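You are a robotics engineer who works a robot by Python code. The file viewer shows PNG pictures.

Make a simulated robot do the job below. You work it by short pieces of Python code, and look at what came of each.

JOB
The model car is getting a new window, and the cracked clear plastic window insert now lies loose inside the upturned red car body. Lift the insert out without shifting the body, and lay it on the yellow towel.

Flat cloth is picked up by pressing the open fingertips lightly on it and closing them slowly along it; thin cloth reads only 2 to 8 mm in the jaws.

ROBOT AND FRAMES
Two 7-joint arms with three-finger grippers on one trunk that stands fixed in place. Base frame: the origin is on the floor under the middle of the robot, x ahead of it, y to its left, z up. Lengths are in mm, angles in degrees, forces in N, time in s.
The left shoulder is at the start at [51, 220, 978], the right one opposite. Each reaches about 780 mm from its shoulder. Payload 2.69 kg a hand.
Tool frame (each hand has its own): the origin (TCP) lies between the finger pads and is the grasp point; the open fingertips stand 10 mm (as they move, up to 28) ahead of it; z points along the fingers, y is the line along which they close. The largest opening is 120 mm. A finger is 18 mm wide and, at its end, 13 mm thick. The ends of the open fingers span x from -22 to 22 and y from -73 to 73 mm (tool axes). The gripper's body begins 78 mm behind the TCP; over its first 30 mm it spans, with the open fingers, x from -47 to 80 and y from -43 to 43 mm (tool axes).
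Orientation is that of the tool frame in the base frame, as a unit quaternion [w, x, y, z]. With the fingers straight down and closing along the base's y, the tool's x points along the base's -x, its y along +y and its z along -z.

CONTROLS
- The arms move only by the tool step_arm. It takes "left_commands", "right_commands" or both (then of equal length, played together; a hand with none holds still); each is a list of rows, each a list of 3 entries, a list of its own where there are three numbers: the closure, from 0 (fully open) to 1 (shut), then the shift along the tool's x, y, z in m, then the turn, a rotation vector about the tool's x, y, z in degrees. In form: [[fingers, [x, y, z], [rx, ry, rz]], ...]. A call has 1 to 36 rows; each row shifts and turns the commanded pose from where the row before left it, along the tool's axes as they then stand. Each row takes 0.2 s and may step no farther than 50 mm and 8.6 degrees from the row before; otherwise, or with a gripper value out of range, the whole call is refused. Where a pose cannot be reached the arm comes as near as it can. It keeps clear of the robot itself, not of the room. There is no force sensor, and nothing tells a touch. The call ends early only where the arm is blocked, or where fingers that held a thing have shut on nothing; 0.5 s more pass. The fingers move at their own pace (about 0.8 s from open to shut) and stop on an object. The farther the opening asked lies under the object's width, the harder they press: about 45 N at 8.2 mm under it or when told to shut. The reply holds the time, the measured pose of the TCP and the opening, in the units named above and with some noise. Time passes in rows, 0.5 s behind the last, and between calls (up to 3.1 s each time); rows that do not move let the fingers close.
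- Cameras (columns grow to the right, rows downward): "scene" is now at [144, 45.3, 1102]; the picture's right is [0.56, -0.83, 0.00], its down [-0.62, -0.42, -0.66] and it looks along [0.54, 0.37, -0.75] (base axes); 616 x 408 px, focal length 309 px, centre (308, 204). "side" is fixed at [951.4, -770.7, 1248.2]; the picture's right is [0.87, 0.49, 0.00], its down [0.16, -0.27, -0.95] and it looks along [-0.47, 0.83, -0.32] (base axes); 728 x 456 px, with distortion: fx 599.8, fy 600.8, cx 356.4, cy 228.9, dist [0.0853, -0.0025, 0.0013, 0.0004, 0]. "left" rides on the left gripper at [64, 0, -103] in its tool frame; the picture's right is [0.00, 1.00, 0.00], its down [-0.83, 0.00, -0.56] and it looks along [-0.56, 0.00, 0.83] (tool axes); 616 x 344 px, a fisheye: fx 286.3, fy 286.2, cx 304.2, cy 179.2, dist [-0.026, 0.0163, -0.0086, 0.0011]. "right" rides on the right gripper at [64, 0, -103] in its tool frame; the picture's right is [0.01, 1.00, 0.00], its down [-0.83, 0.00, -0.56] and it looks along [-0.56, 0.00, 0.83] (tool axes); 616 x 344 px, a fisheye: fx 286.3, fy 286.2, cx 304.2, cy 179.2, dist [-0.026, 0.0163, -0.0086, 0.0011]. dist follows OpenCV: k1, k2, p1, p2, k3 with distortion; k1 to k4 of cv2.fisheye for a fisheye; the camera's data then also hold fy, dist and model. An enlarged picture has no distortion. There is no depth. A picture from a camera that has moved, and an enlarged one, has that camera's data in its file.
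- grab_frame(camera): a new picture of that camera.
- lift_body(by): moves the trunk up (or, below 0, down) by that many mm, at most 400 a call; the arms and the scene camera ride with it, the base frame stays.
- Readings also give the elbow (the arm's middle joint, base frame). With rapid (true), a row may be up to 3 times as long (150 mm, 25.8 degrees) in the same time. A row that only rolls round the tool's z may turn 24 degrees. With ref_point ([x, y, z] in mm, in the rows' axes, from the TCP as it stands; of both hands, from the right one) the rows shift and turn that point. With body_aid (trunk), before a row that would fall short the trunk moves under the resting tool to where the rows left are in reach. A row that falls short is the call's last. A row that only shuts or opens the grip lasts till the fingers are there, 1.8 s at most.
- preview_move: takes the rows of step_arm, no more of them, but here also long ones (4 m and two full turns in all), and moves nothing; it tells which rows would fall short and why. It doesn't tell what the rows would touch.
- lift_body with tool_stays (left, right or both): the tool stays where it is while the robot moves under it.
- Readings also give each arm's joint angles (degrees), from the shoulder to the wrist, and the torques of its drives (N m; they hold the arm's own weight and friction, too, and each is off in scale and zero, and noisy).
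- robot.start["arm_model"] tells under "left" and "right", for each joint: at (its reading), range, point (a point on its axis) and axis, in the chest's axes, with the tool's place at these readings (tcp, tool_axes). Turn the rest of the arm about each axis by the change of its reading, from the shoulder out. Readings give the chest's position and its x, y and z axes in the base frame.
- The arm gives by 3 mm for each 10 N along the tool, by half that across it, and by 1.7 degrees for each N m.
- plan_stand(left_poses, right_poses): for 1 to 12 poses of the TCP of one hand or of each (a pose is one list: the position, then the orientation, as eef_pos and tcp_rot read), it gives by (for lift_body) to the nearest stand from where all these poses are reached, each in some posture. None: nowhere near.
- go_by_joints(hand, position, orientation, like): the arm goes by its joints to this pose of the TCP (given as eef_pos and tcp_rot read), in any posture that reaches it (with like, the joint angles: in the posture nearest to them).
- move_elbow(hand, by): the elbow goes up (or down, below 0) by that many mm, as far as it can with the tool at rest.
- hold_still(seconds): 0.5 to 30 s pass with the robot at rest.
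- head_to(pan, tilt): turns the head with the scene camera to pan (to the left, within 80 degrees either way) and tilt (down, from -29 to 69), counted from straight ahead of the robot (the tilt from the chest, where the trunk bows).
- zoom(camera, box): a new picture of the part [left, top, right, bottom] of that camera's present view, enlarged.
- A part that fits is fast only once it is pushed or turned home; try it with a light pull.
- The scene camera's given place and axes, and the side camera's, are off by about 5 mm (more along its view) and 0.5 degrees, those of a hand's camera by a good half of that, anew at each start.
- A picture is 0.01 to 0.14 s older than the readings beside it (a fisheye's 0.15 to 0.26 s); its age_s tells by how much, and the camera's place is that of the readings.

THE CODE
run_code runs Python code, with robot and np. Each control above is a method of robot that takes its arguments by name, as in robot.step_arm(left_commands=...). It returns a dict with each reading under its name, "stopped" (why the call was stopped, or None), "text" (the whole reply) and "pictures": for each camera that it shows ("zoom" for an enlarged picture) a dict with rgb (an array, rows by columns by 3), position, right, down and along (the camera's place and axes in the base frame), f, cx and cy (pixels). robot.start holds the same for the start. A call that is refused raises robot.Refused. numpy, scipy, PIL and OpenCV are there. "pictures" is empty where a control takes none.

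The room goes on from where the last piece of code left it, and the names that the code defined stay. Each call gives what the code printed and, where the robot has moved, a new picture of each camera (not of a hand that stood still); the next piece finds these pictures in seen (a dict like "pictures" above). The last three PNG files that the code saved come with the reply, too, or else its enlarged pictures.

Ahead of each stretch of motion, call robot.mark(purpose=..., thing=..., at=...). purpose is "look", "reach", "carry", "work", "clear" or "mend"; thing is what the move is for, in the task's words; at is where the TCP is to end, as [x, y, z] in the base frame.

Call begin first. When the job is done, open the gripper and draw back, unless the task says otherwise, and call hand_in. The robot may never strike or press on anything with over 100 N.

Request:
begin()

```text
The code runs in /workdir/runs/start0.
time_s: 0.0
left_eef_pos: [395.4, 397.5, 929.2]
left_tcp_rot: [-0.001, 0.0, 1.0, 0.0]
left_opening: 120.0
left_joint angles: [169.6, -10.9, -53.4, 93.5, 36.1, -73.9, -56.2]
left_joint torques: [12.44, -1.79, -4.74, -4.29, 0.0, 0.02, -0.02]
left_elbow: [236.9, 185.6, 1202.4]
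right_eef_pos: [343.1, -5.5, 1008.7]
right_tcp_rot: [0.001, 0.001, 1.0, 0.0]
right_opening: 119.8
right_joint angles: [154.5, 12.9, 92.9, 88.2, 127.8, 101.4, -99.8]
right_joint torques: [10.05, 2.41, 4.85, -3.93, 0.07, -0.01, 0.01]
right_elbow: [275.1, -254.3, 1159.9]
trunk travel left (down, up): [-349.0, 89.0]
chest position: [32.9, 0.2, 986.2]
chest axes: [[0.8996, 0.0004, -0.4367], [-0.0004, 1.0, 0.0], [0.4367, 0.0002, 0.8996]]
head pan, tilt: [34.3, 48.7]
at 0 s; pictures: scene, right, left, side
```

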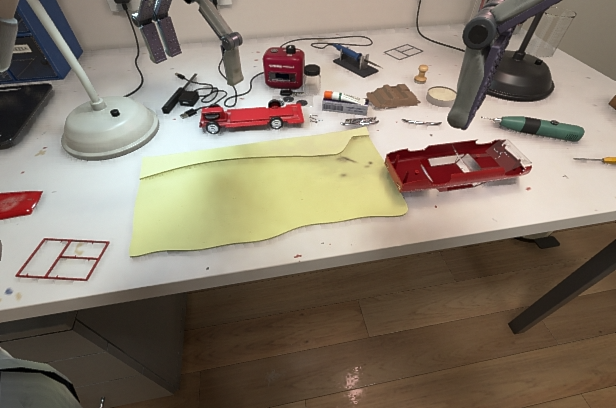

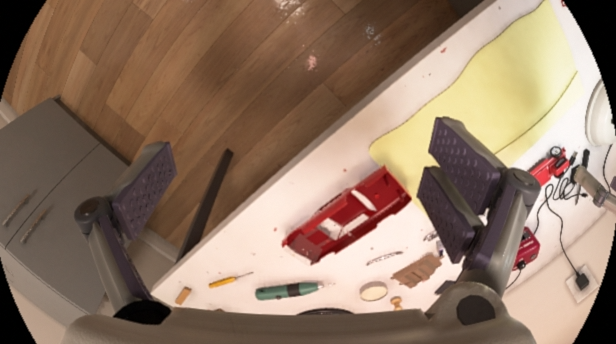

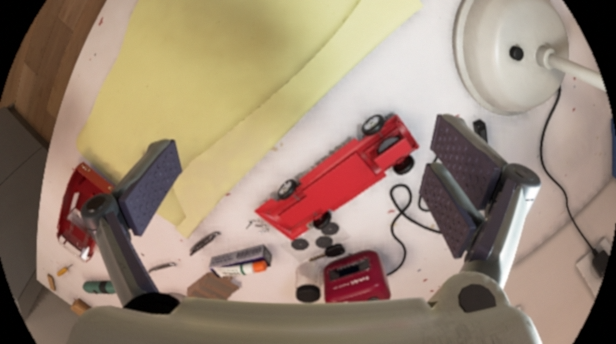

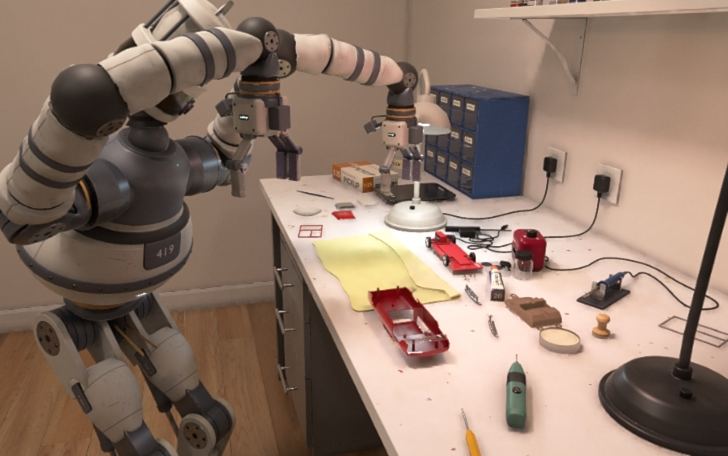

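```python
from PIL import Image
import cv2
def show(d,name): Image.fromarray(d['rgb']).save(name)
Z={}
Z['scene']=robot.zoom(camera='scene',box=[375,110,545,222])['pictures']['zoom']
Z['side']=robot.zoom(camera='side',box=[345,275,475,365])['pictures']['zoom']
Z['right']=robot.zoom(camera='right',box=[270,155,425,275])['pictures']['zoom']
for k,v in Z.items():
    print(k,{a:(b.shape if a=='rgb' else b) for a,b in v.items()}); show(v,f'z_{k}.png')
print(robot.start.keys())
for k,v in robot.start['pictures'].items(): print(k,{a:(b.shape if a=='rgb' else b) for a,b in v.items()})
print(robot.start['arm_model'])
```

```text
scene {'position': array([ 144. ,   45.3, 1102. ]), 'right': array([ 0.5632, -0.8263,  0.    ]), 'down': array([-0.6212, -0.4234, -0.6595]), 'along': array([ 0.5449,  0.3714, -0.7517]), 'f': 1120.5, 'cx': -242.8, 'cy': 341.7, 'age_s': 0.11, 'rgb': (408, 616, 3)}
side {'position': array([ 951.4, -770.7, 1248.2]), 'right': array([0.8694, 0.4941, 0.    ]), 'down': array([ 0.1558, -0.2742, -0.949 ]), 'along': array([-0.4689,  0.8251, -0.3154]), 'f': 3042.8, 'cx': 93.4, 'cy': -232.5, 'age_s': 0.136, 'rgb': (453, 728, 3)}
right {'position': array([ 279.8,   -5.6, 1112.3]), 'right': array([-5.1e-03,  1.0e+00, -2.0e-04]), 'down': array([0.8296, 0.0044, 0.5584]), 'along': array([ 0.5584,  0.0027, -0.8296]), 'f': 1031.6, 'cx': 129.1, 'cy': 161.5, 'age_s': 0.227, 'rgb': (616, 616, 3)}
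dict_keys(['stopped', 'text', 'time_s', 'left_eef_pos', 'left_tcp_rot', 'left_opening', 'left_joint angles', 'left_joint torques', 'left_elbow', 'right_eef_pos', 'right_tcp_rot', 'right_opening', 'right_joint angles', 'right_joint torques', 'right_elbow', 'trunk travel left (down, up)', 'chest position', 'chest axes', 'head pan, tilt', 'pictures', 'arm_model'])
scene {'position': array([ 144. ,   45.3, 1102. ]), 'right': array([ 0.5632, -0.8263,  0.    ]), 'down': array([-0.6212, -0.4234, -0.6595]), 'along': array([ 0.5449,  0.3714, -0.7517]), 'f': 309.2, 'cx': 308.0, 'cy': 204.0, 'age_s': 0.11, 'rgb': (408, 616, 3)}
right {'position': array([ 279.8,   -5.6, 1112.3]), 'right': array([-5.1e-03,  1.0e+00, -2.0e-04]), 'down': array([0.8296, 0.0044, 0.5584]), 'along': array([ 0.5584,  0.0027, -0.8296]), 'f': 286.3, 'cx': 304.2, 'cy': 179.2, 'fy': 286.2, 'dist': array([-0.026 ,  0.0163, -0.0086,  0.0011]), 'model': 'fisheye', 'age_s': 0.227, 'rgb': (344, 616, 3)}
left {'position': array([ 332.4,  398.1, 1033.4]), 'right': array([4.2e-03, 1.0e+00, 3.0e-04]), 'down': array([ 0.8313, -0.0038,  0.5559]), 'along': array([ 0.5559, -0.0021, -0.8313]), 'f': 286.3, 'cx': 304.2, 'cy': 179.2, 'fy': 286.2, 'dist': array([-0.026 ,  0.0163, -0.0086,  0.0011]), 'model': 'fisheye', 'age_s': 0.16, 'rgb': (344, 616, 3)}
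side {'position': array([ 951.4, -770.7, 1248.2]), 'right': array([0.8694, 0.4941, 0.    ]), 'down': array([ 0.1558, -0.2742, -0.949 ]), 'along': array([-0.4689,  0.8251, -0.3154]), 'f': 599.8, 'cx': 356.4, 'cy': 228.9, 'fy': 600.8, 'dist': array([ 0.0853, -0.0025,  0.0013,  0.0004,  0.    ]), 'model': 'radial', 'age_s': 0.136, 'rgb': (456, 728, 3)}
{'left': {'at': [169.6, -10.9, -53.45, 93.49, 36.13, -73.86, -56.25], 'range': [[-66.0, 170.0], [-23.0, 147.0], [-147.0, 147.0], [2.0, 144.0], [-164.0, 164.0], [-115.0, 115.0], [-172.0, 172.0]], 'point': [[20.0, 154.2, 0.0], [20.0, 220.2, 0.0], [35.5, 203.7, 84.4], [89.0, 187.5, 282.4], [146.8, 252.2, 308.3], [256.7, 398.2, 305.2], [280.7, 398.2, 255.8]], 'axis': [[0.0, -1.0, 0.0], [-0.9836, 0.0, 0.1806], [-0.1773, 0.1892, -0.9658], [-0.7697, 0.5848, 0.2559], [-0.6013, -0.7988, 0.017], [0.7481, -0.5554, 0.3632], [-0.4368, 0.0, 0.8995]], 'slides': [False, False, False, False, False, False, False], 'tcp': [353.0, 398.2, 107.0], 'tool_axes': [[-0.8995, -0.0002, -0.4368], [-0.0002, 1.0, -0.0001], [0.4368, 0.0, -0.8995]]}, 'right': {'at': [154.49, 12.9, 92.9, 88.18, 127.79, 101.4, -99.84], 'range': [[-66.0, 170.0], [-23.0, 147.0], [-147.0, 147.0], [2.0, 144.0], [-164.0, 164.0], [-115.0, 115.0], [-172.0, 172.0]], 'point': [[20.0, -154.2, 0.0], [20.0, -220.2, 0.0], [56.7, -239.7, 76.9], [143.7, -257.6, 262.5], [161.0, -181.7, 308.8], [172.6, -5.2, 354.6], [196.7, -5.2, 305.2]], 'axis': [[0.0, -1.0, 0.0], [0.9025, 0.0, -0.4307], [0.4198, -0.2232, 0.8798], [-0.9062, -0.0493, 0.4199], [0.0637, 0.966, 0.2507], [-0.8856, 0.1705, -0.432], [0.4384, -0.0003, -0.8988]], 'slides': [False, False, False, False, False, False, False], 'tcp': [269.2, -5.2, 156.5], 'tool_axes': [[-0.8988, -0.0005, -0.4384], [-0.0003, 1.0, -0.0004], [0.4384, -0.0003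, -0.8988]]}}
at 0 s; pictures: z_scene.png, z_side.png, z_right.png
```

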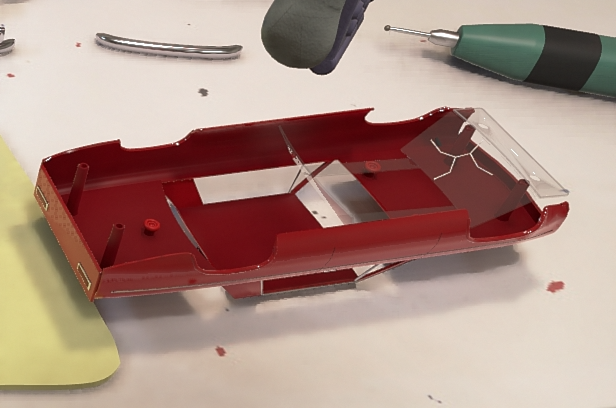

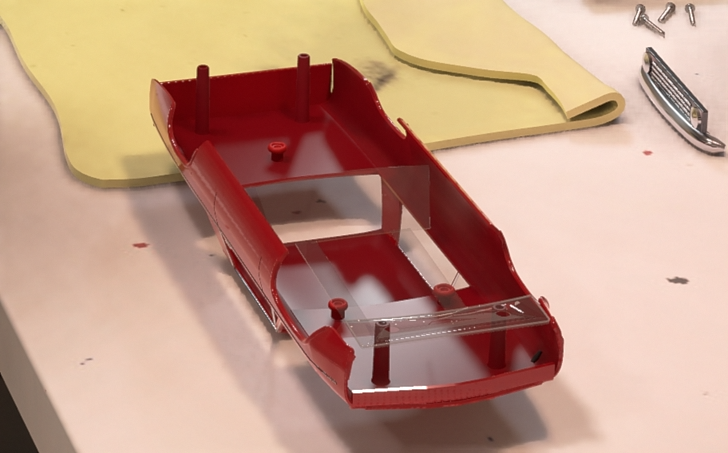

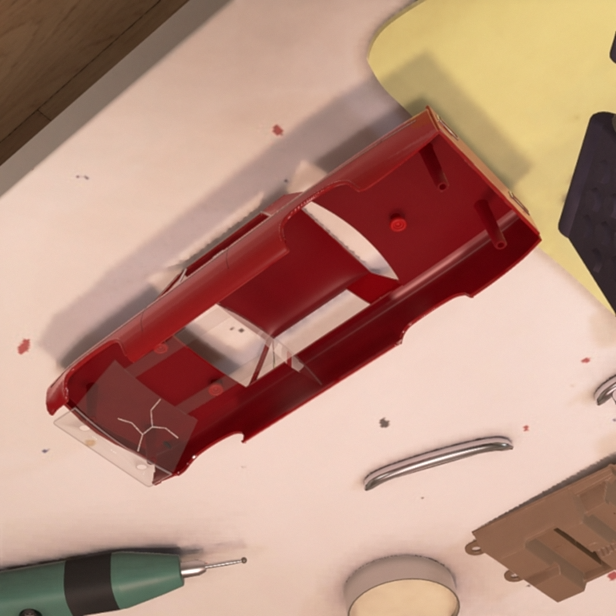

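```python
Z2={}
Z2['scene']=robot.zoom(camera='scene',box=[440,120,542,188])['pictures']['zoom']
Z2['side']=robot.zoom(camera='side',box=[370,298,465,358])['pictures']['zoom']
Z2['right']=robot.zoom(camera='right',box=[275,200,365,275])['pictures']['zoom']
for k,v in Z2.items():
    print(k,{a:(b.shape if a=='rgb' else b) for a,b in v.items()})
    im=Image.fromarray(v['rgb']); im.resize((im.width*2,im.height*2),Image.LANCZOS).save(f'z2_{k}.png')
```

```text
scene {'position': array([ 144. ,   45.3, 1102. ]), 'right': array([ 0.5632, -0.8263,  0.    ]), 'down': array([-0.6212, -0.4234, -0.6595]), 'along': array([ 0.5449,  0.3714, -0.7517]), 'f': 1855.3, 'cx': -790.0, 'cy': 504.0, 'age_s': 0.11, 'rgb': (408, 616, 3)}
side {'position': array([ 951.4, -770.7, 1248.2]), 'right': array([0.8694, 0.4941, 0.    ]), 'down': array([ 0.1558, -0.2742, -0.949 ]), 'along': array([-0.4689,  0.8251, -0.3154]), 'f': 4560.0, 'cx': -98.6, 'cy': -522.2, 'age_s': 0.136, 'rgb': (453, 728, 3)}
right {'position': array([ 279.8,   -5.6, 1112.3]), 'right': array([-5.1e-03,  1.0e+00, -2.0e-04]), 'down': array([0.8296, 0.0044, 0.5584]), 'along': array([ 0.5584,  0.0027, -0.8296]), 'f': 1856.3, 'cx': 198.0, 'cy': -89.4, 'age_s': 0.227, 'rgb': (616, 616, 3)}
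at 0 s; pictures: z2_scene.png, z2_side.png, z2_right.png
```

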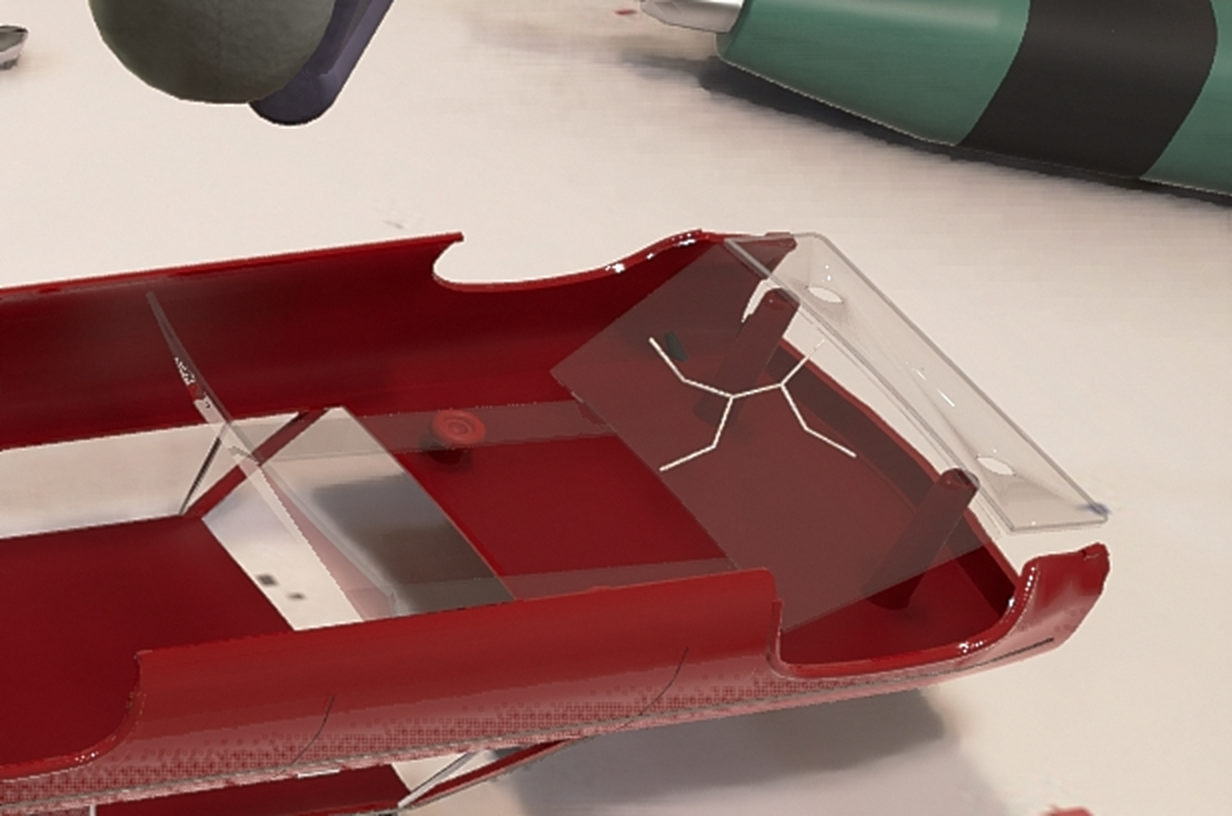

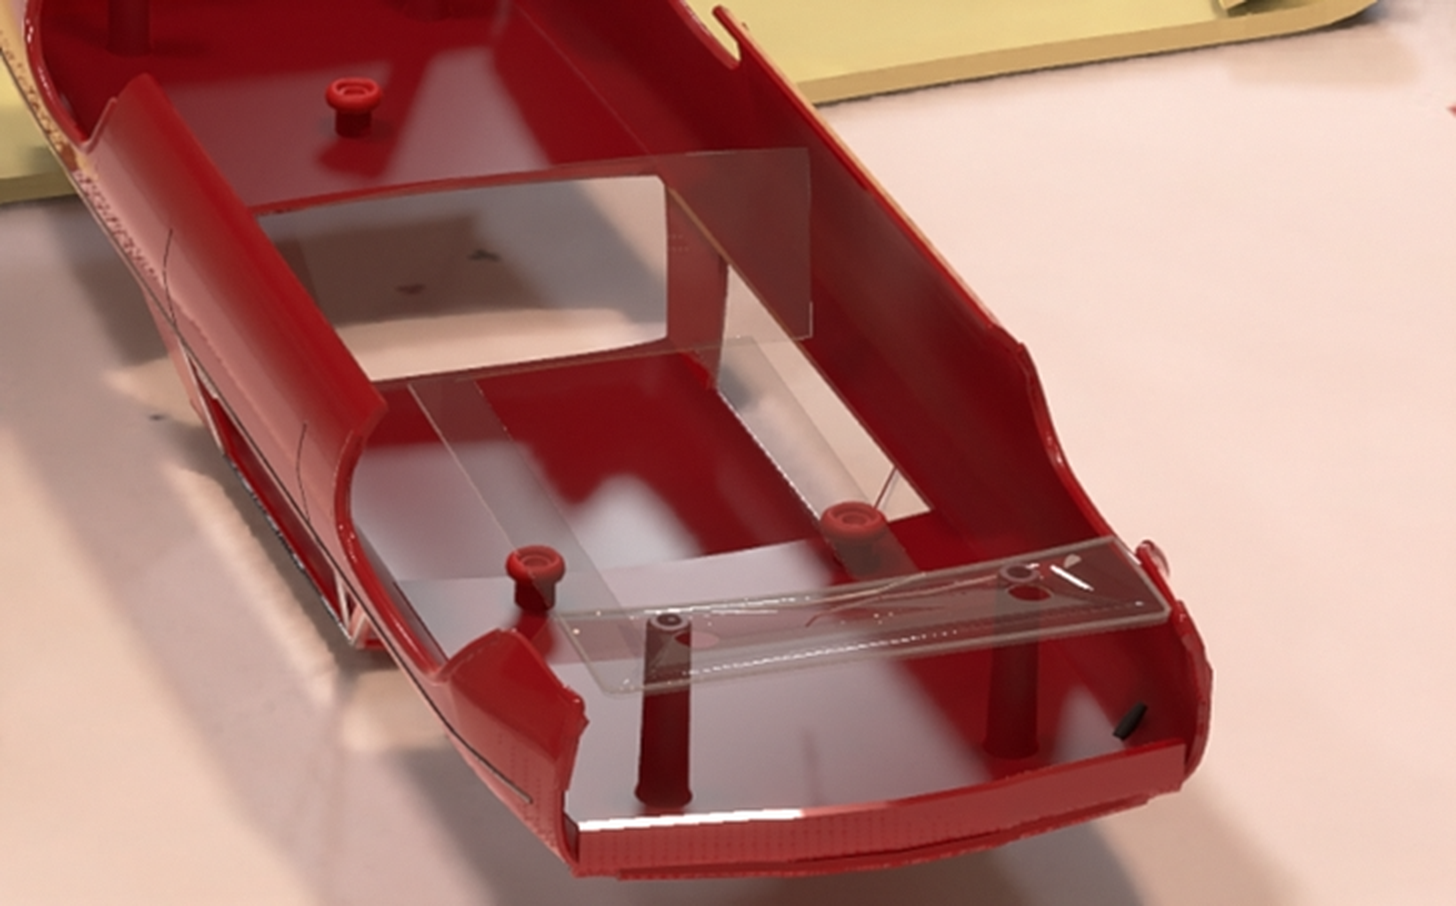

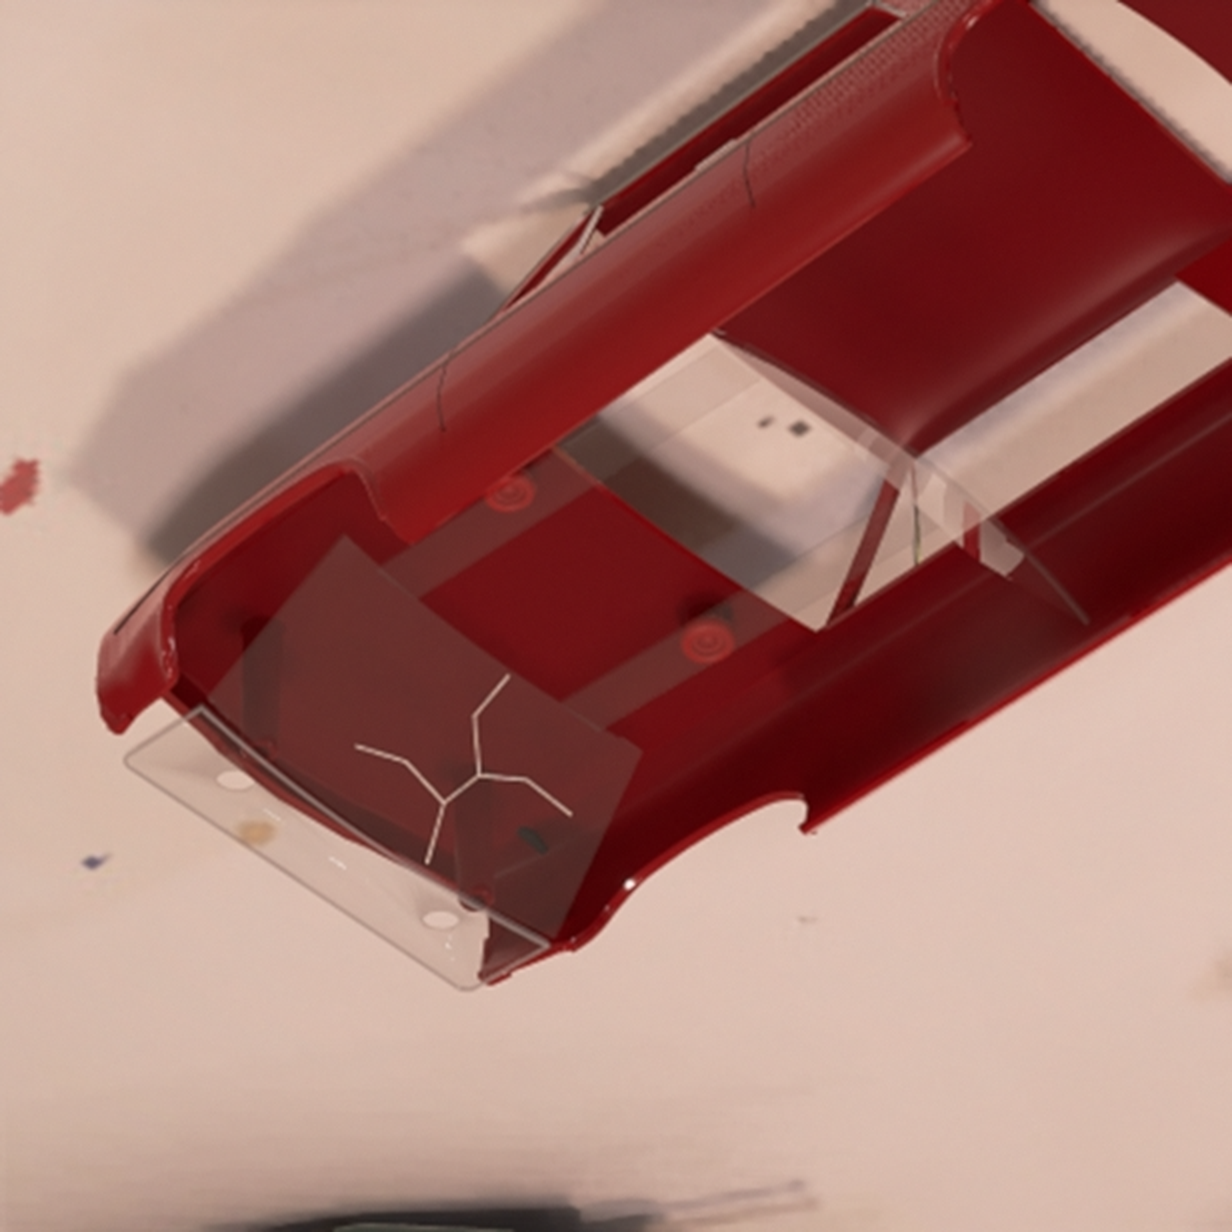

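```python
from scipy.spatial.transform import Rotation as Rot
from scipy.optimize import least_squares
np.set_printoptions(precision=1,suppress=True)
def ray(c,u,v,s=1):
    u=(u+.5)/s-.5 if s!=1 else u; v=(v+.5)/s-.5 if s!=1 else v
    if 'dist' in c:
        K=np.array([[c['f'],0,c['cx']],[0,c['fy'],c['cy']],[0,0,1]])
        p=np.array([[[u,v]]],float)
        x,y=(cv2.fisheye.undistortPoints(p,K,np.array(c['dist'])) if c['model']=='fisheye' else cv2.undistortPoints(p,K,np.array(c['dist'])))[0,0]
    else: x=(u-c['cx'])/c['f']; y=(v-c['cy'])/c['f']
    d=x*np.array(c['right'])+y*np.array(c['down'])+np.array(c['along'])
    return np.array(c['position'],float),d/np.linalg.norm(d)
def tri(rs):
    A=np.zeros((3,3));b=np.zeros(3)
    for o,d in rs:
        M=np.eye(3)-np.outer(d,d);A+=M;b+=M@o
    p=np.linalg.solve(A,b)
    return p,np.array([np.linalg.norm(np.cross(p-o,d)) for o,d in rs])
def onz(r,z):
    o,d=r; return o+d*(z-o[2])/d[2]
obs={
'A':dict(scene=(815,234),side=(1172,616),right=(468,992)),
'B':dict(scene=(1110,520),side=(606,697),right=(123,762)),
'C':dict(scene=(724,241),side=(1113,538),right=(550,945)),
'D':dict(scene=(1010,530),side=(558,617),right=(201,707)),
'E':dict(scene=(551,373),right=(641,750)),
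'G':dict(scene=(150,294),side=(808,149),right=(1087,623)),
'H':dict(side=(812,337),right=(1010,575)),
'holeF':dict(scene=(825,294),side=(1029,592),right=(440,919)),
'holeN':dict(scene=(995,466),side=(698,639),right=(233,779)),
'postF':dict(scene=(779,298),side=(1019,572),right=(478,895)),
'postN':dict(scene=(957,481),side=(668,622)),
'studF':dict(scene=(459,425),side=(853,517),right=(707,642)),
'studN':dict(side=(535,558),right=(510,492)),
'crack1':dict(scene=(732,397),right=(479,774)),
'crack2':dict(scene=(783,385),right=(445,802)),
'archF':dict(scene=(461,236),side=(995,328),right=(810,832)),
'archN':dict(scene=(768,570),side=(385,402),right=(415,541)),
'arch2N':dict(scene=(140,652),side=(145,75),right=(970,143)),
}
P={}
for n,o in obs.items():
    p,e=tri([ray(Z2[k],*uv,2) for k,uv in o.items()]);P[n]=p;print(n,p,e)
```

```text
A [666.8   7.5 798.9] [5.4 1.9 4.3]
B [624.2 -35.2 799.1] [4.9 1.4 4.2]
C [656.3  17.5 800. ] [5.3 2.  4.2]
D [613.9 -25.1 800. ] [5.  1.8 4.1]
E [677.2  29.6 753.3] [1.2 1.2]
G [595.8  77.8 803.6] [5.  2.3 3.6]
H [603.4  68.7 790.5] [2.1 2.1]
holeF [652.6   3.8 799.3] [5.2 2.1 4.1]
holeN [627.4 -21.5 799.3] [5.1 2.1 4.1]
postF [649.5   8.6 798.4] [5.1 2.2 3.9]
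postN [620.5 -15.4 796.5] [2.5 2.5]
studF [619.8  36.6 783.9] [4.8 2.1 3.7]
studN [595.9   9.7 787.2] [0.2 0.2]
crack1 [673.4   7.  761.4] [0.8 0.8]
crack2 [674.9   2.2 765. ] [1. 1.]
archF [630.7  47.6 804.1] [5.1 2.  3.8]
archN [582.2  -0.4 804.6] [4.6 2.  3.4]
arch2N [524.1  57.5 804.7] [3.9 1.8 3.1]
at 0 s; pictures: none, as the robot has not moved
```

```python
def quat(R):
    q=Rot.from_matrix(R).as_quat(); return [float(q[3]),float(q[0]),float(q[1]),float(q[2])]
def Rq(q): return Rot.from_quat([q[1],q[2],q[3],q[0]]).as_matrix()
def Ryz(y,z):
    z=np.array(z,float);z/=np.linalg.norm(z);y=np.array(y,float);y-=z*(y@z);y/=np.linalg.norm(y);return np.c_[np.cross(y,z),y,z]
ax=np.array([1,-1,0])/2**.5; wd=np.array([1,1,0])/2**.5; up=np.array([0,0,1.])
s,c=np.sin(np.radians(37)),np.cos(np.radians(37))
c4=[610,21,808]; c1=np.array([578,53,796])-28*(ax*s-up*c)
for name,p,R in [('len',c4,Ryz(-ax,-up)),('pinch',c1,Ryz(-ax,ax*s-up*c)),('pinch flipped',c1,Ryz(ax,ax*s-up*c))]:
    for h in ['left','right']:
        try: r=robot.plan_stand(**{h+'_poses':[list(map(float,p))+quat(R)]}); print(name,h,r['text'])
        except Exception as e: print(name,h,e)
a=robot.zoom(camera='side',box=[200,90,330,210])['pictures']['zoom'];show(a,'g1.png')
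b=robot.zoom(camera='scene',box=[110,0,260,100])['pictures']['zoom'];show(b,'g2.png')
c_=robot.zoom(camera='side',box=[350,100,450,200])['pictures']['zoom'];show(c_,'g3.png')
G1,G2,G3=a,b,c_
```

```text
len left by: None
len right by: None
pinch left by: 0.0
pinch right by: None
pinch flipped left by: 0.0
pinch flipped right by: None
at 0 s; pictures: scene, side, g1.png, g2.png, g3.png
```

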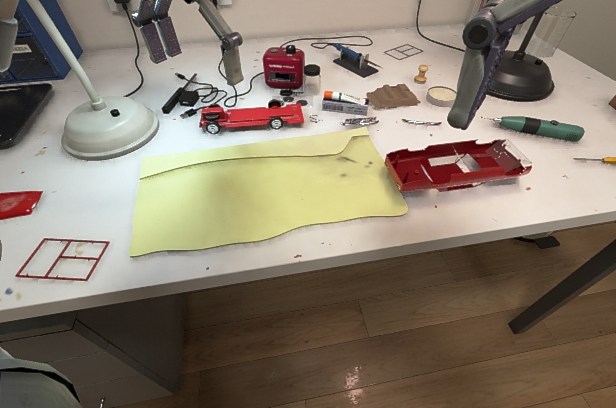

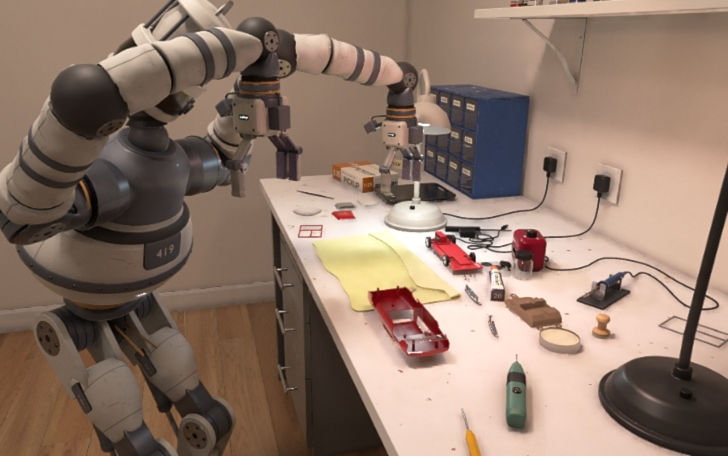

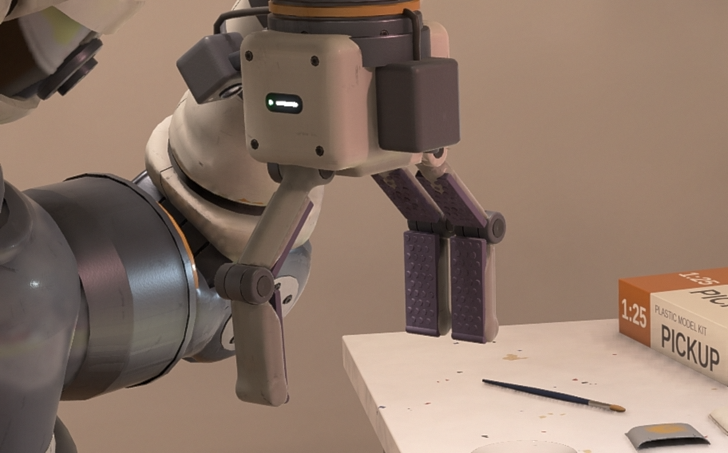

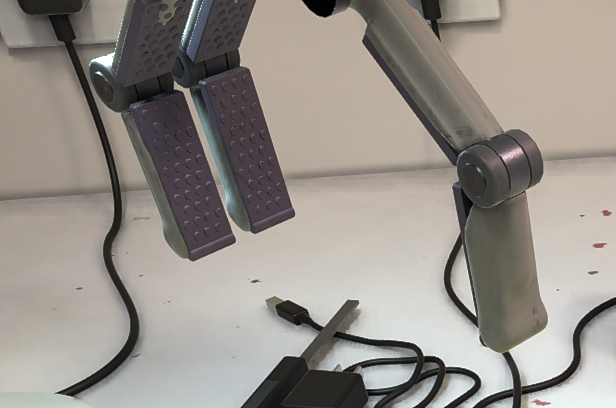

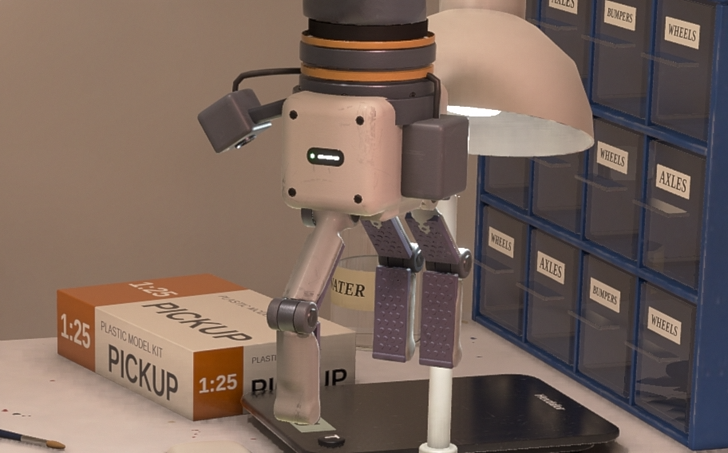

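```python
L1=robot.zoom(camera='left',box=[395,95,505,205])['pictures']['zoom'];show(L1,'l1.png')
L2=robot.zoom(camera='left',box=[110,115,210,215])['pictures']['zoom'];show(L2,'l2.png')
L3=robot.zoom(camera='left',box=[35,150,145,270])['pictures']['zoom'];show(L3,'l3.png')
for v in (L1,L2,L3): print({a:(b.shape if a=='rgb' else np.round(b,4).tolist()) for a,b in v.items()})
```

```text
{'position': [332.4, 398.1, 1033.4], 'right': [0.0042, 1.0, 0.0003], 'down': [0.8313, -0.0038, 0.5559], 'along': [0.5559, -0.0021, -0.8313], 'f': 1094.3, 'cx': -361.3, 'cy': 452.5, 'age_s': 0.16, 'rgb': (616, 616, 3)}
{'position': [332.4, 398.1, 1033.4], 'right': [0.0042, 1.0, 0.0003], 'down': [0.8313, -0.0038, 0.5559], 'along': [0.5559, -0.0021, -0.8313], 'f': 1249.1, 'cx': 1044.2, 'cy': 385.8, 'age_s': 0.16, 'rgb': (616, 616, 3)}
{'position': [332.4, 398.1, 1033.4], 'right': [0.0042, 1.0, 0.0003], 'down': [0.8313, -0.0038, 0.5559], 'along': [0.5559, -0.0021, -0.8313], 'f': 700.4, 'cx': 1056.7, 'cy': 183.5, 'age_s': 0.16, 'rgb': (616, 616, 3)}
at 0 s; pictures: l1.png, l2.png, l3.png
```

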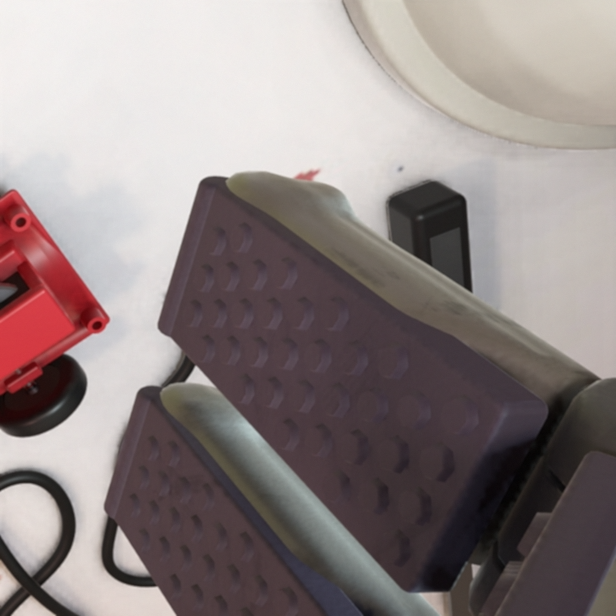

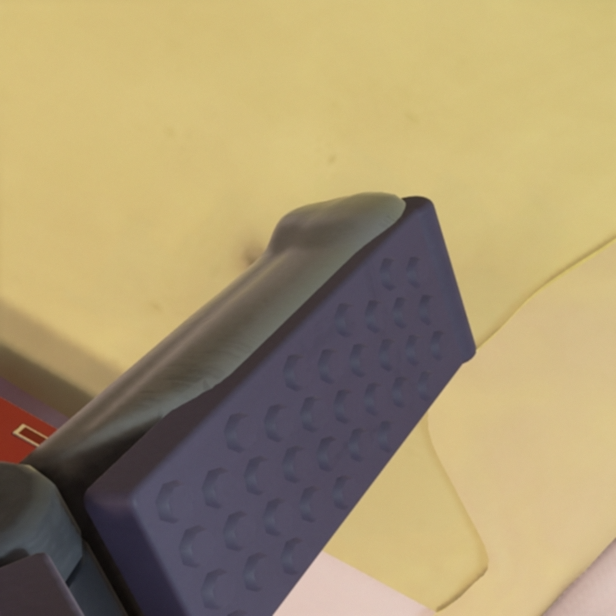

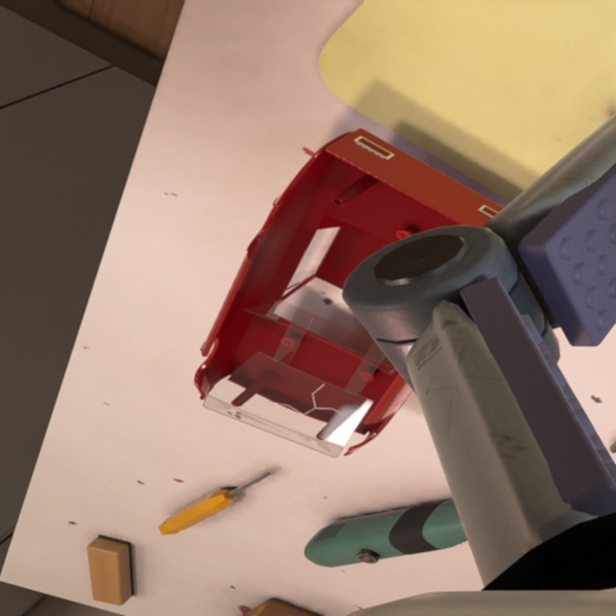

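```python
L4=robot.zoom(camera='left',box=[50,195,105,262])['pictures']['zoom']
im=Image.fromarray(L4['rgb']); im.resize((im.width*2,im.height*2),Image.LANCZOS).save('l4.png')
print({a:(b.shape if a=='rgb' else np.round(b,4).tolist()) for a,b in L4.items()})
def proj(c,p):
    d=np.array(p)-c['position']; z=d@c['along']
    return np.array([c['cx']+c['f']*(d@c['right'])/z,c['cy']+c['f']*(d@c['down'])/z])
S=robot.start
RL0=Rq(S['left_tcp_rot']);pL0=np.array(S['left_eef_pos']);RR0=Rq(S['right_tcp_rot']);pR0=np.array(S['right_eef_pos'])
for x in (22,4,-4,-22): 
    p=pL0+RL0@[x,60,10]; print(x,proj(L1,p),proj(G2,p),proj(G3,p),proj(G1,pR0+RR0@[x,60,10]))
for x in (9,-9): print(x,proj(L2,pL0+RL0@[x,-60,10]))
```

```text
{'position': [332.4, 398.1, 1033.4], 'right': [0.0042, 1.0, 0.0003], 'down': [0.8313, -0.0038, 0.5559], 'along': [0.5559, -0.0021, -0.8313], 'f': 1287.8, 'cx': 1708.0, 'cy': -13.8, 'age_s': 0.16, 'rgb': (616, 616, 3)}
22 [192.9 176.8] [167.8 235.6] [371.1 358.7] [406.8 335.4]
4 [150.  326.6] [212.7 216.3] [403.4 363. ] [438.4 340. ]
-4 [133.  385.9] [232. 208.] [417.8 364.9] [452.6 342. ]
-22 [ 98.7 505.7] [274.1 190. ] [450.7 369.2] [484.9 346.6]
9 [440.8 202.3]
-9 [486.3 354.1]
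at 0 s; pictures: l4.png
```

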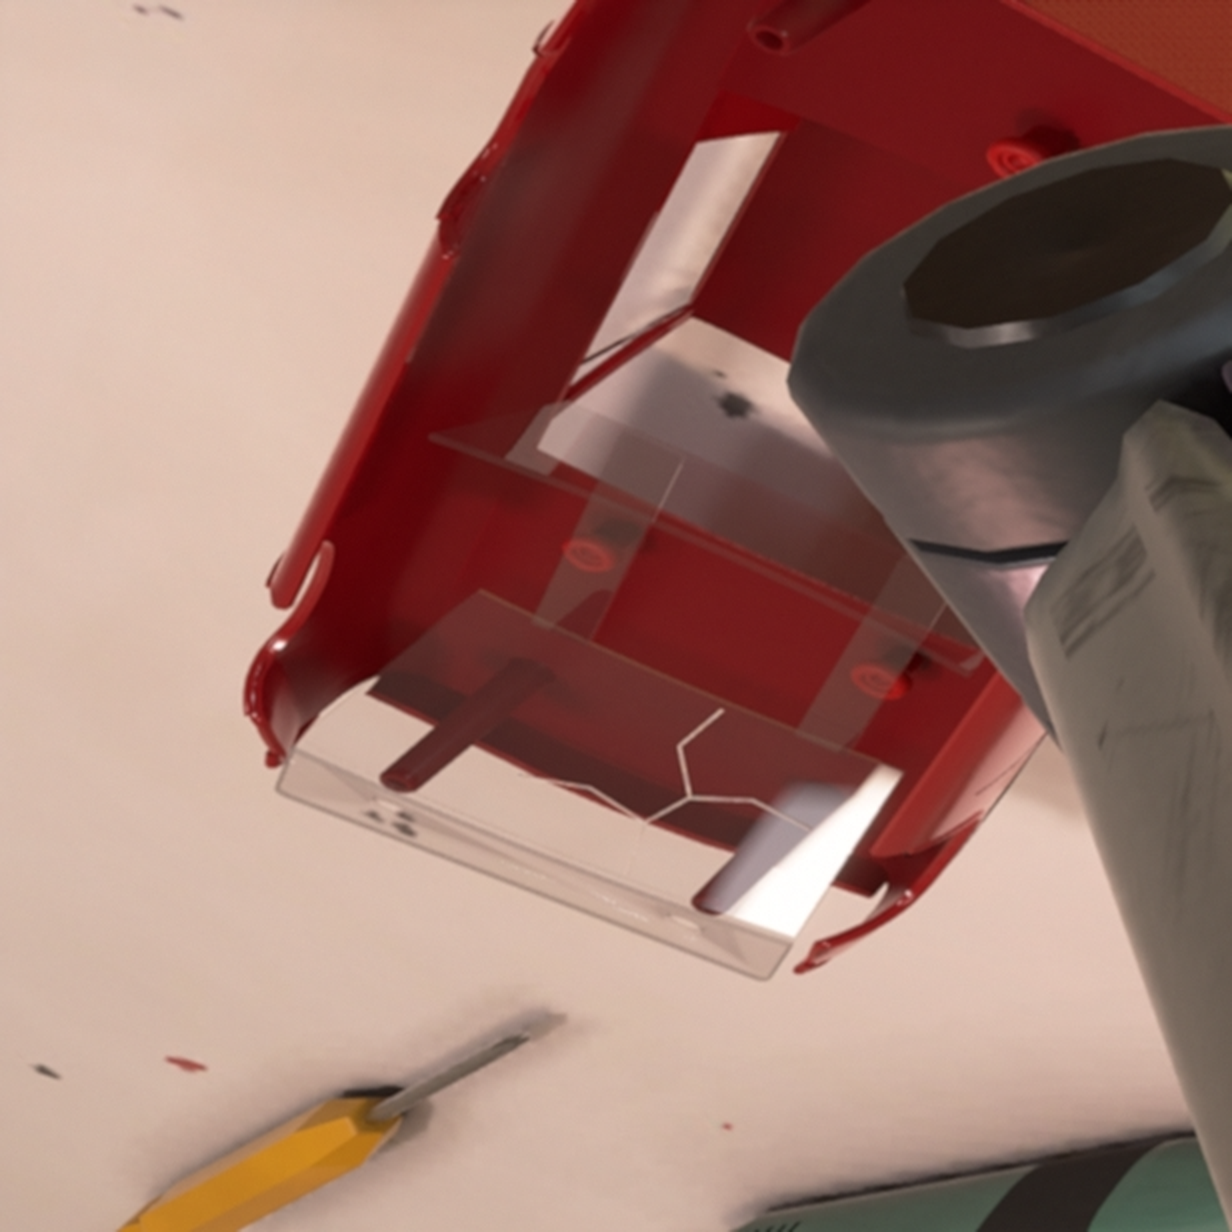

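```python
OB=[]
for n,o in obs.items():
    for k,uv in o.items(): OB.append((k,Z2[k],n,uv[0],uv[1],2))
for n,uv in dict(A=(768,982),B=(276,792),C=(793,938),D=(295,748),E=(903,772),F=(482,590),G=(971,672),GN=(429,437),HN=(531,400),postF=(708,903),postN=(399,781),studF=(878,681),studN=(587,553),crack1=(690,797),crack2=(645,821),rstud=(1013,158),rpostN=(771,38),dk1=(735,404),speck=(172,14)).items(): OB.append(('left',L4,n,*uv,2))
OB+= [('right',Z2['right'],'F',345,535,2),('right',Z2['right'],'dk1',799,428,2),('scene',Z2['scene'],'dk1',267,581,2)]
OB=[o for o in OB if not (o[0]=='left' and o[2]=='dk1')]
for n,o in dict(red1=dict(scene=(555,287),right=(24,346)),red2=dict(scene=(220,351),side=(140,245),right=(277,130)),dark=dict(scene=(204,92),side=(677,280),right=(384,423)),red3=dict(scene=(11,75),side=(648,152),right=(586,360)),blue=dict(side=(490,439),right=(45,451)),rstud=dict(scene=(152,224),side=(277,147),right=(398,223)),rpostN=dict(scene=(118,226),side=(203,67),right=(443,187)),rpostF=dict(scene=(83,165),side=(303,56),right=(501,246))).items():
    for k,uv in o.items(): OB.append((k,Z[k],n,*uv,1))
OB.append(('scene',Z2['scene'],'blue',1098,510,2)); OB.append(('left',L3,'red2',309,151,1))
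OB=[o for o in OB if o[2]!='speck']
TABLE=['red1','red2','dark','red3','blue','dk1']
FO=[]  # known finger corners
for x,a,b,c_,d in zip((21.5,4.5,-4.5,-21.5),[(203,179),(159,328),(139,389),(105,511)],[(190,260),(235,243),(252,234),(295,216)],[(374,359),(405,362),(420,365),(451,368)],[(405,332),(437,336),(452,339),(485,343)]):
    FO+=[('left',L1,(pL0,RL0,[x,60,10]),*a,1),('scene',G2,(pL0,RL0,[x,60,10]),*b,1),('side',G3,(pL0,RL0,[x,60,10]),*c_,1),('side',G1,(pR0,RR0,[x,60,10]),*d,1)]
FO+=[('left',L2,(pL0,RL0,[8.5,-60,10]),431,201,1),('left',L2,(pL0,RL0,[-8.5,-60,10]),476,354,1)]
CAMS=['scene','side','left','right']
def fixcam(c,e):
    B=np.c_[c['right'],c['down'],c['along']]; B2=B@Rot.from_rotvec(np.radians(e[3:])).as_matrix()
    d=dict(c); d['position']=np.array(c['position'])+B@e[:3]; d['right'],d['down'],d['along']=B2.T; return d
def BA(OB,FO):
    names=sorted({o[2] for o in OB}); 
    names=[n for n in names if sum(o[2]==n for o in OB)>1]
    OB=[o for o in OB if o[2] in names]
    p0=np.array([tri([ray(o[1],*o[3:]) for o in OB if o[2]==n])[0] for n in names])
    sig=np.array([[4,4,7,.5,.5,.5]]*2+[[2,2,4,.28,.28,.28]]*2)
    def res(x,detail=False):
        E=x[:24].reshape(4,6);zt=x[24];Q=dict(zip(names,x[25:].reshape(-1,3)));r=[(E/sig).ravel()];D=[]
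        for k,c,n,u,v,s in OB:
            o,d=ray(fixcam(c,E[CAMS.index(k)]),u,v,s); e=np.cross(Q[n]-o,d); r.append(e/.4); D.append((k,n,round(float(np.linalg.norm(e)),1)))
        for k,c,(p,R,t),u,v,s in FO:
            o,d=ray(fixcam(c,E[CAMS.index(k)]),u,v,s); e=np.cross(p+R@t-o,d); r.append(e/(.4 if k in('left','right') else 1.)); D.append((k,'f',round(float(np.linalg.norm(e)),1)))
        r.append(np.array([(Q[n][2]-zt)/.3 for n in TABLE if n in Q]))
        return D if detail else np.concatenate(r)
    s=least_squares(res,np.r_[np.zeros(24),760,p0.ravel()],loss='soft_l1',f_scale=2)
    print('bad',[d for d in res(s.x,True) if d[2]>.6])
    return dict(zip(CAMS,s.x[:24].reshape(4,6))),s.x[24],dict(zip(names,s.x[25:].reshape(-1,3)))
E,zt,Q=BA(OB,FO)
np.set_printoptions(precision=2)
print(E,zt)
for n,p in Q.items(): print(n,p.round(1))
GN=onz(ray(fixcam(L4,E['left']),429,437,2),Q['G'][2]);HN=onz(ray(fixcam(L4,E['left']),531,400,2),Q['H'][2]);print(GN,HN)
```

```text
bad [('side', 'H', 2.0), ('right', 'H', 2.5), ('side', 'blue', 8.9), ('right', 'blue', 3.4), ('scene', 'blue', 0.7), ('scene', 'f', 0.7), ('side', 'f', 0.8), ('scene', 'f', 0.7), ('scene', 'f', 1.1), ('side', 'f', 0.8)]
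{'scene': array([-1.03, -0.65, -5.11,  0.42, -0.43,  0.17]), 'side': array([ 0.15,  5.66,  5.58,  0.26, -0.02,  0.03]), 'left': array([-0.92,  0.23,  2.27,  0.24,  0.37, -0.11]), 'right': array([ 1.43, -2.03,  4.03,  0.37,  0.7 ,  0.21])} 759.3215029675041
A [664.4  12.1 797.7]
B [622.  -30.7 797.8]
C [653.9  22.1 798.7]
D [611.8 -20.6 798.7]
E [637.3  33.8 782.3]
F [599.7  -3.6 782.2]
G [593.6  82.1 802.8]
H [599.2  75.3 786.3]
arch2N [522.2  61.5 804.2]
archF [628.4  52.  803.2]
archN [580.    3.9 803.6]
blue [665.1 -35.7 771.8]
crack1 [632.5  13.  790.6]
crack2 [633.9   8.6 793.7]
dark [665.7 128.3 759. ]
dk1 [603.6  54.  759.3]
holeF [650.3   8.4 798.1]
holeN [625.2 -16.9 797.9]
postF [647.1  13.1 797.3]
postN [620.6 -13.7 797.3]
red1 [613.1 -45.3 759.3]
red2 [496.6  61.2 759.1]
red3 [623.4 217.2 759.3]
rpostF [519.3 141.2 804.4]
rpostN [492.6 114.7 804.1]
rstud [525.1 108.1 783.3]
studF [617.6  41.2 782.9]
studN [592.   16.1 783. ]
[551.64  39.46 802.82] [561.03  30.56 786.26]
at 0 s; pictures: none, as the robot has not moved
```

```python
OB=[o for o in OB if not (o[2]=='H' or (o[2]=='blue' and o[0]=='side'))]
E,zt,Q=BA(OB,FO); print(E,zt)
F=lambda c,k: fixcam(c,E[k])
wd=Q['A']-Q['B']+Q['C']-Q['D'];wd[2]=0;wd/=np.linalg.norm(wd);ax=np.cross(wd,up);print(wd,ax,np.degrees(np.arctan2(wd[1],wd[0])))
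GN=onz(ray(F(L4,'left'),429,437,2),Q['G'][2]);T0=(GN+Q['G'])/2;print('top centre',T0)
loc=lambda p: np.array([(p-T0)@ax,(p-T0)@wd,p[2]])
for n,p in Q.items(): print(n,loc(p).round(1))
def rayplane(r,c,uv1,uv2,s):
    o,d1=ray(c,*uv1,s);_,d2=ray(c,*uv2,s);n=np.cross(d1,d2);return r[0]+r[1]*((o-r[0])@n)/(r[1]@n)
for uv in [(812,337),(750,342),(410,385)]: print('bottom',loc(rayplane(ray(F(Z2['side'],'side'),*uv,2),F(L4,'left'),(531,400),(683,461),2)))
sc=F(S['pictures']['scene'],'scene')
TW=np.array([onz(ray(sc,*uv),zt+3) for uv in [(131,256),(143,157),(366,127),(408,212),(140,179),(250,157),(345,153),(260,239),(265,198)]]);print(TW)
a=robot.zoom(camera='scene',box=[110,100,430,280])['pictures']['zoom'];show(a,'tw.png')
im=Image.fromarray(Z2['scene']['rgb']).crop((50,130,250,330)).resize((1000,1000),Image.LANCZOS).save('c1.png')
im=Image.fromarray(Z2['right']['rgb']).crop((330,140,560,340)).resize((1150,1000),Image.LANCZOS).save('c2.png')
```

```text
bad [('scene', 'f', 0.9), ('side', 'f', 1.1), ('scene', 'f', 1.2), ('side', 'f', 0.8)]
{'scene': array([-1.92, -1.35, -7.42,  0.33, -0.18,  0.  ]), 'side': array([ 0.85,  2.4 ,  3.47,  0.09, -0.05, -0.04]), 'left': array([-0.39, -0.31,  2.21, -0.03,  0.18, -0.21]), 'right': array([ 1.74, -1.1 ,  0.81,  0.28,  0.36,  0.06])} 759.7991857368958
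[0.7  0.71 0.  ] [ 0.71 -0.7   0.  ] 45.425566089590966
top centre [573.94  59.17 804.07]
A [100.2  29.7 799.5]
B [100.  -30.7 799.5]
C [ 85.5  29.5 800.4]
D [ 85.6 -30.6 800.4]
E [ 65.6  26.2 783.8]
F [ 65.2 -27.  783.7]
G [ -0.   30.  804.1]
arch2N [-36.5 -34.9 805.1]
archF [ 46.2  32.9 804.7]
archN [ 45.6 -35.4 805. ]
blue [151.5   8.6 759.8]
crack1 [ 76.7   8.  792.1]
crack2 [ 80.9   5.8 795.3]
dark [ 19.2 113.6 759.9]
dk1 [ 27.8  17.4 759.8]
holeF [ 92.7  17.1 799.8]
holeN [ 92.6 -18.6 799.6]
postF [ 87.1  18.3 799. ]
postN [ 87.  -19.5 798.9]
red1 [105.2 -46.8 759.8]
red2 [-54.4 -53.2 759.7]
red3 [-73.8 147.3 759.9]
rpostF [-94.9  20.1 805.1]
rpostN [-95.4 -17.7 804.8]
rstud [-67.3   0.4 784.1]
studF [ 46.1  17.6 784.3]
studN [ 45.6 -18.3 784.4]
bottom [  9.75  27.31 786.47]
bottom [  9.74  20.02 786.86]
bottom [ 11.39 -20.01 788.01]
[[187.81 358.07 762.8 ]
 [321.32 516.23 762.8 ]
 [617.95 238.31 762.8 ]
 [461.73  89.24 762.8 ]
 [284.27 473.15 762.8 ]
 [425.6  362.96 762.8 ]
 [527.38 232.6  762.8 ]
 [303.19 236.67 762.8 ]
 [365.63 279.66 762.8 ]]
at 0 s; pictures: tw.png, c1.png, c2.png
```

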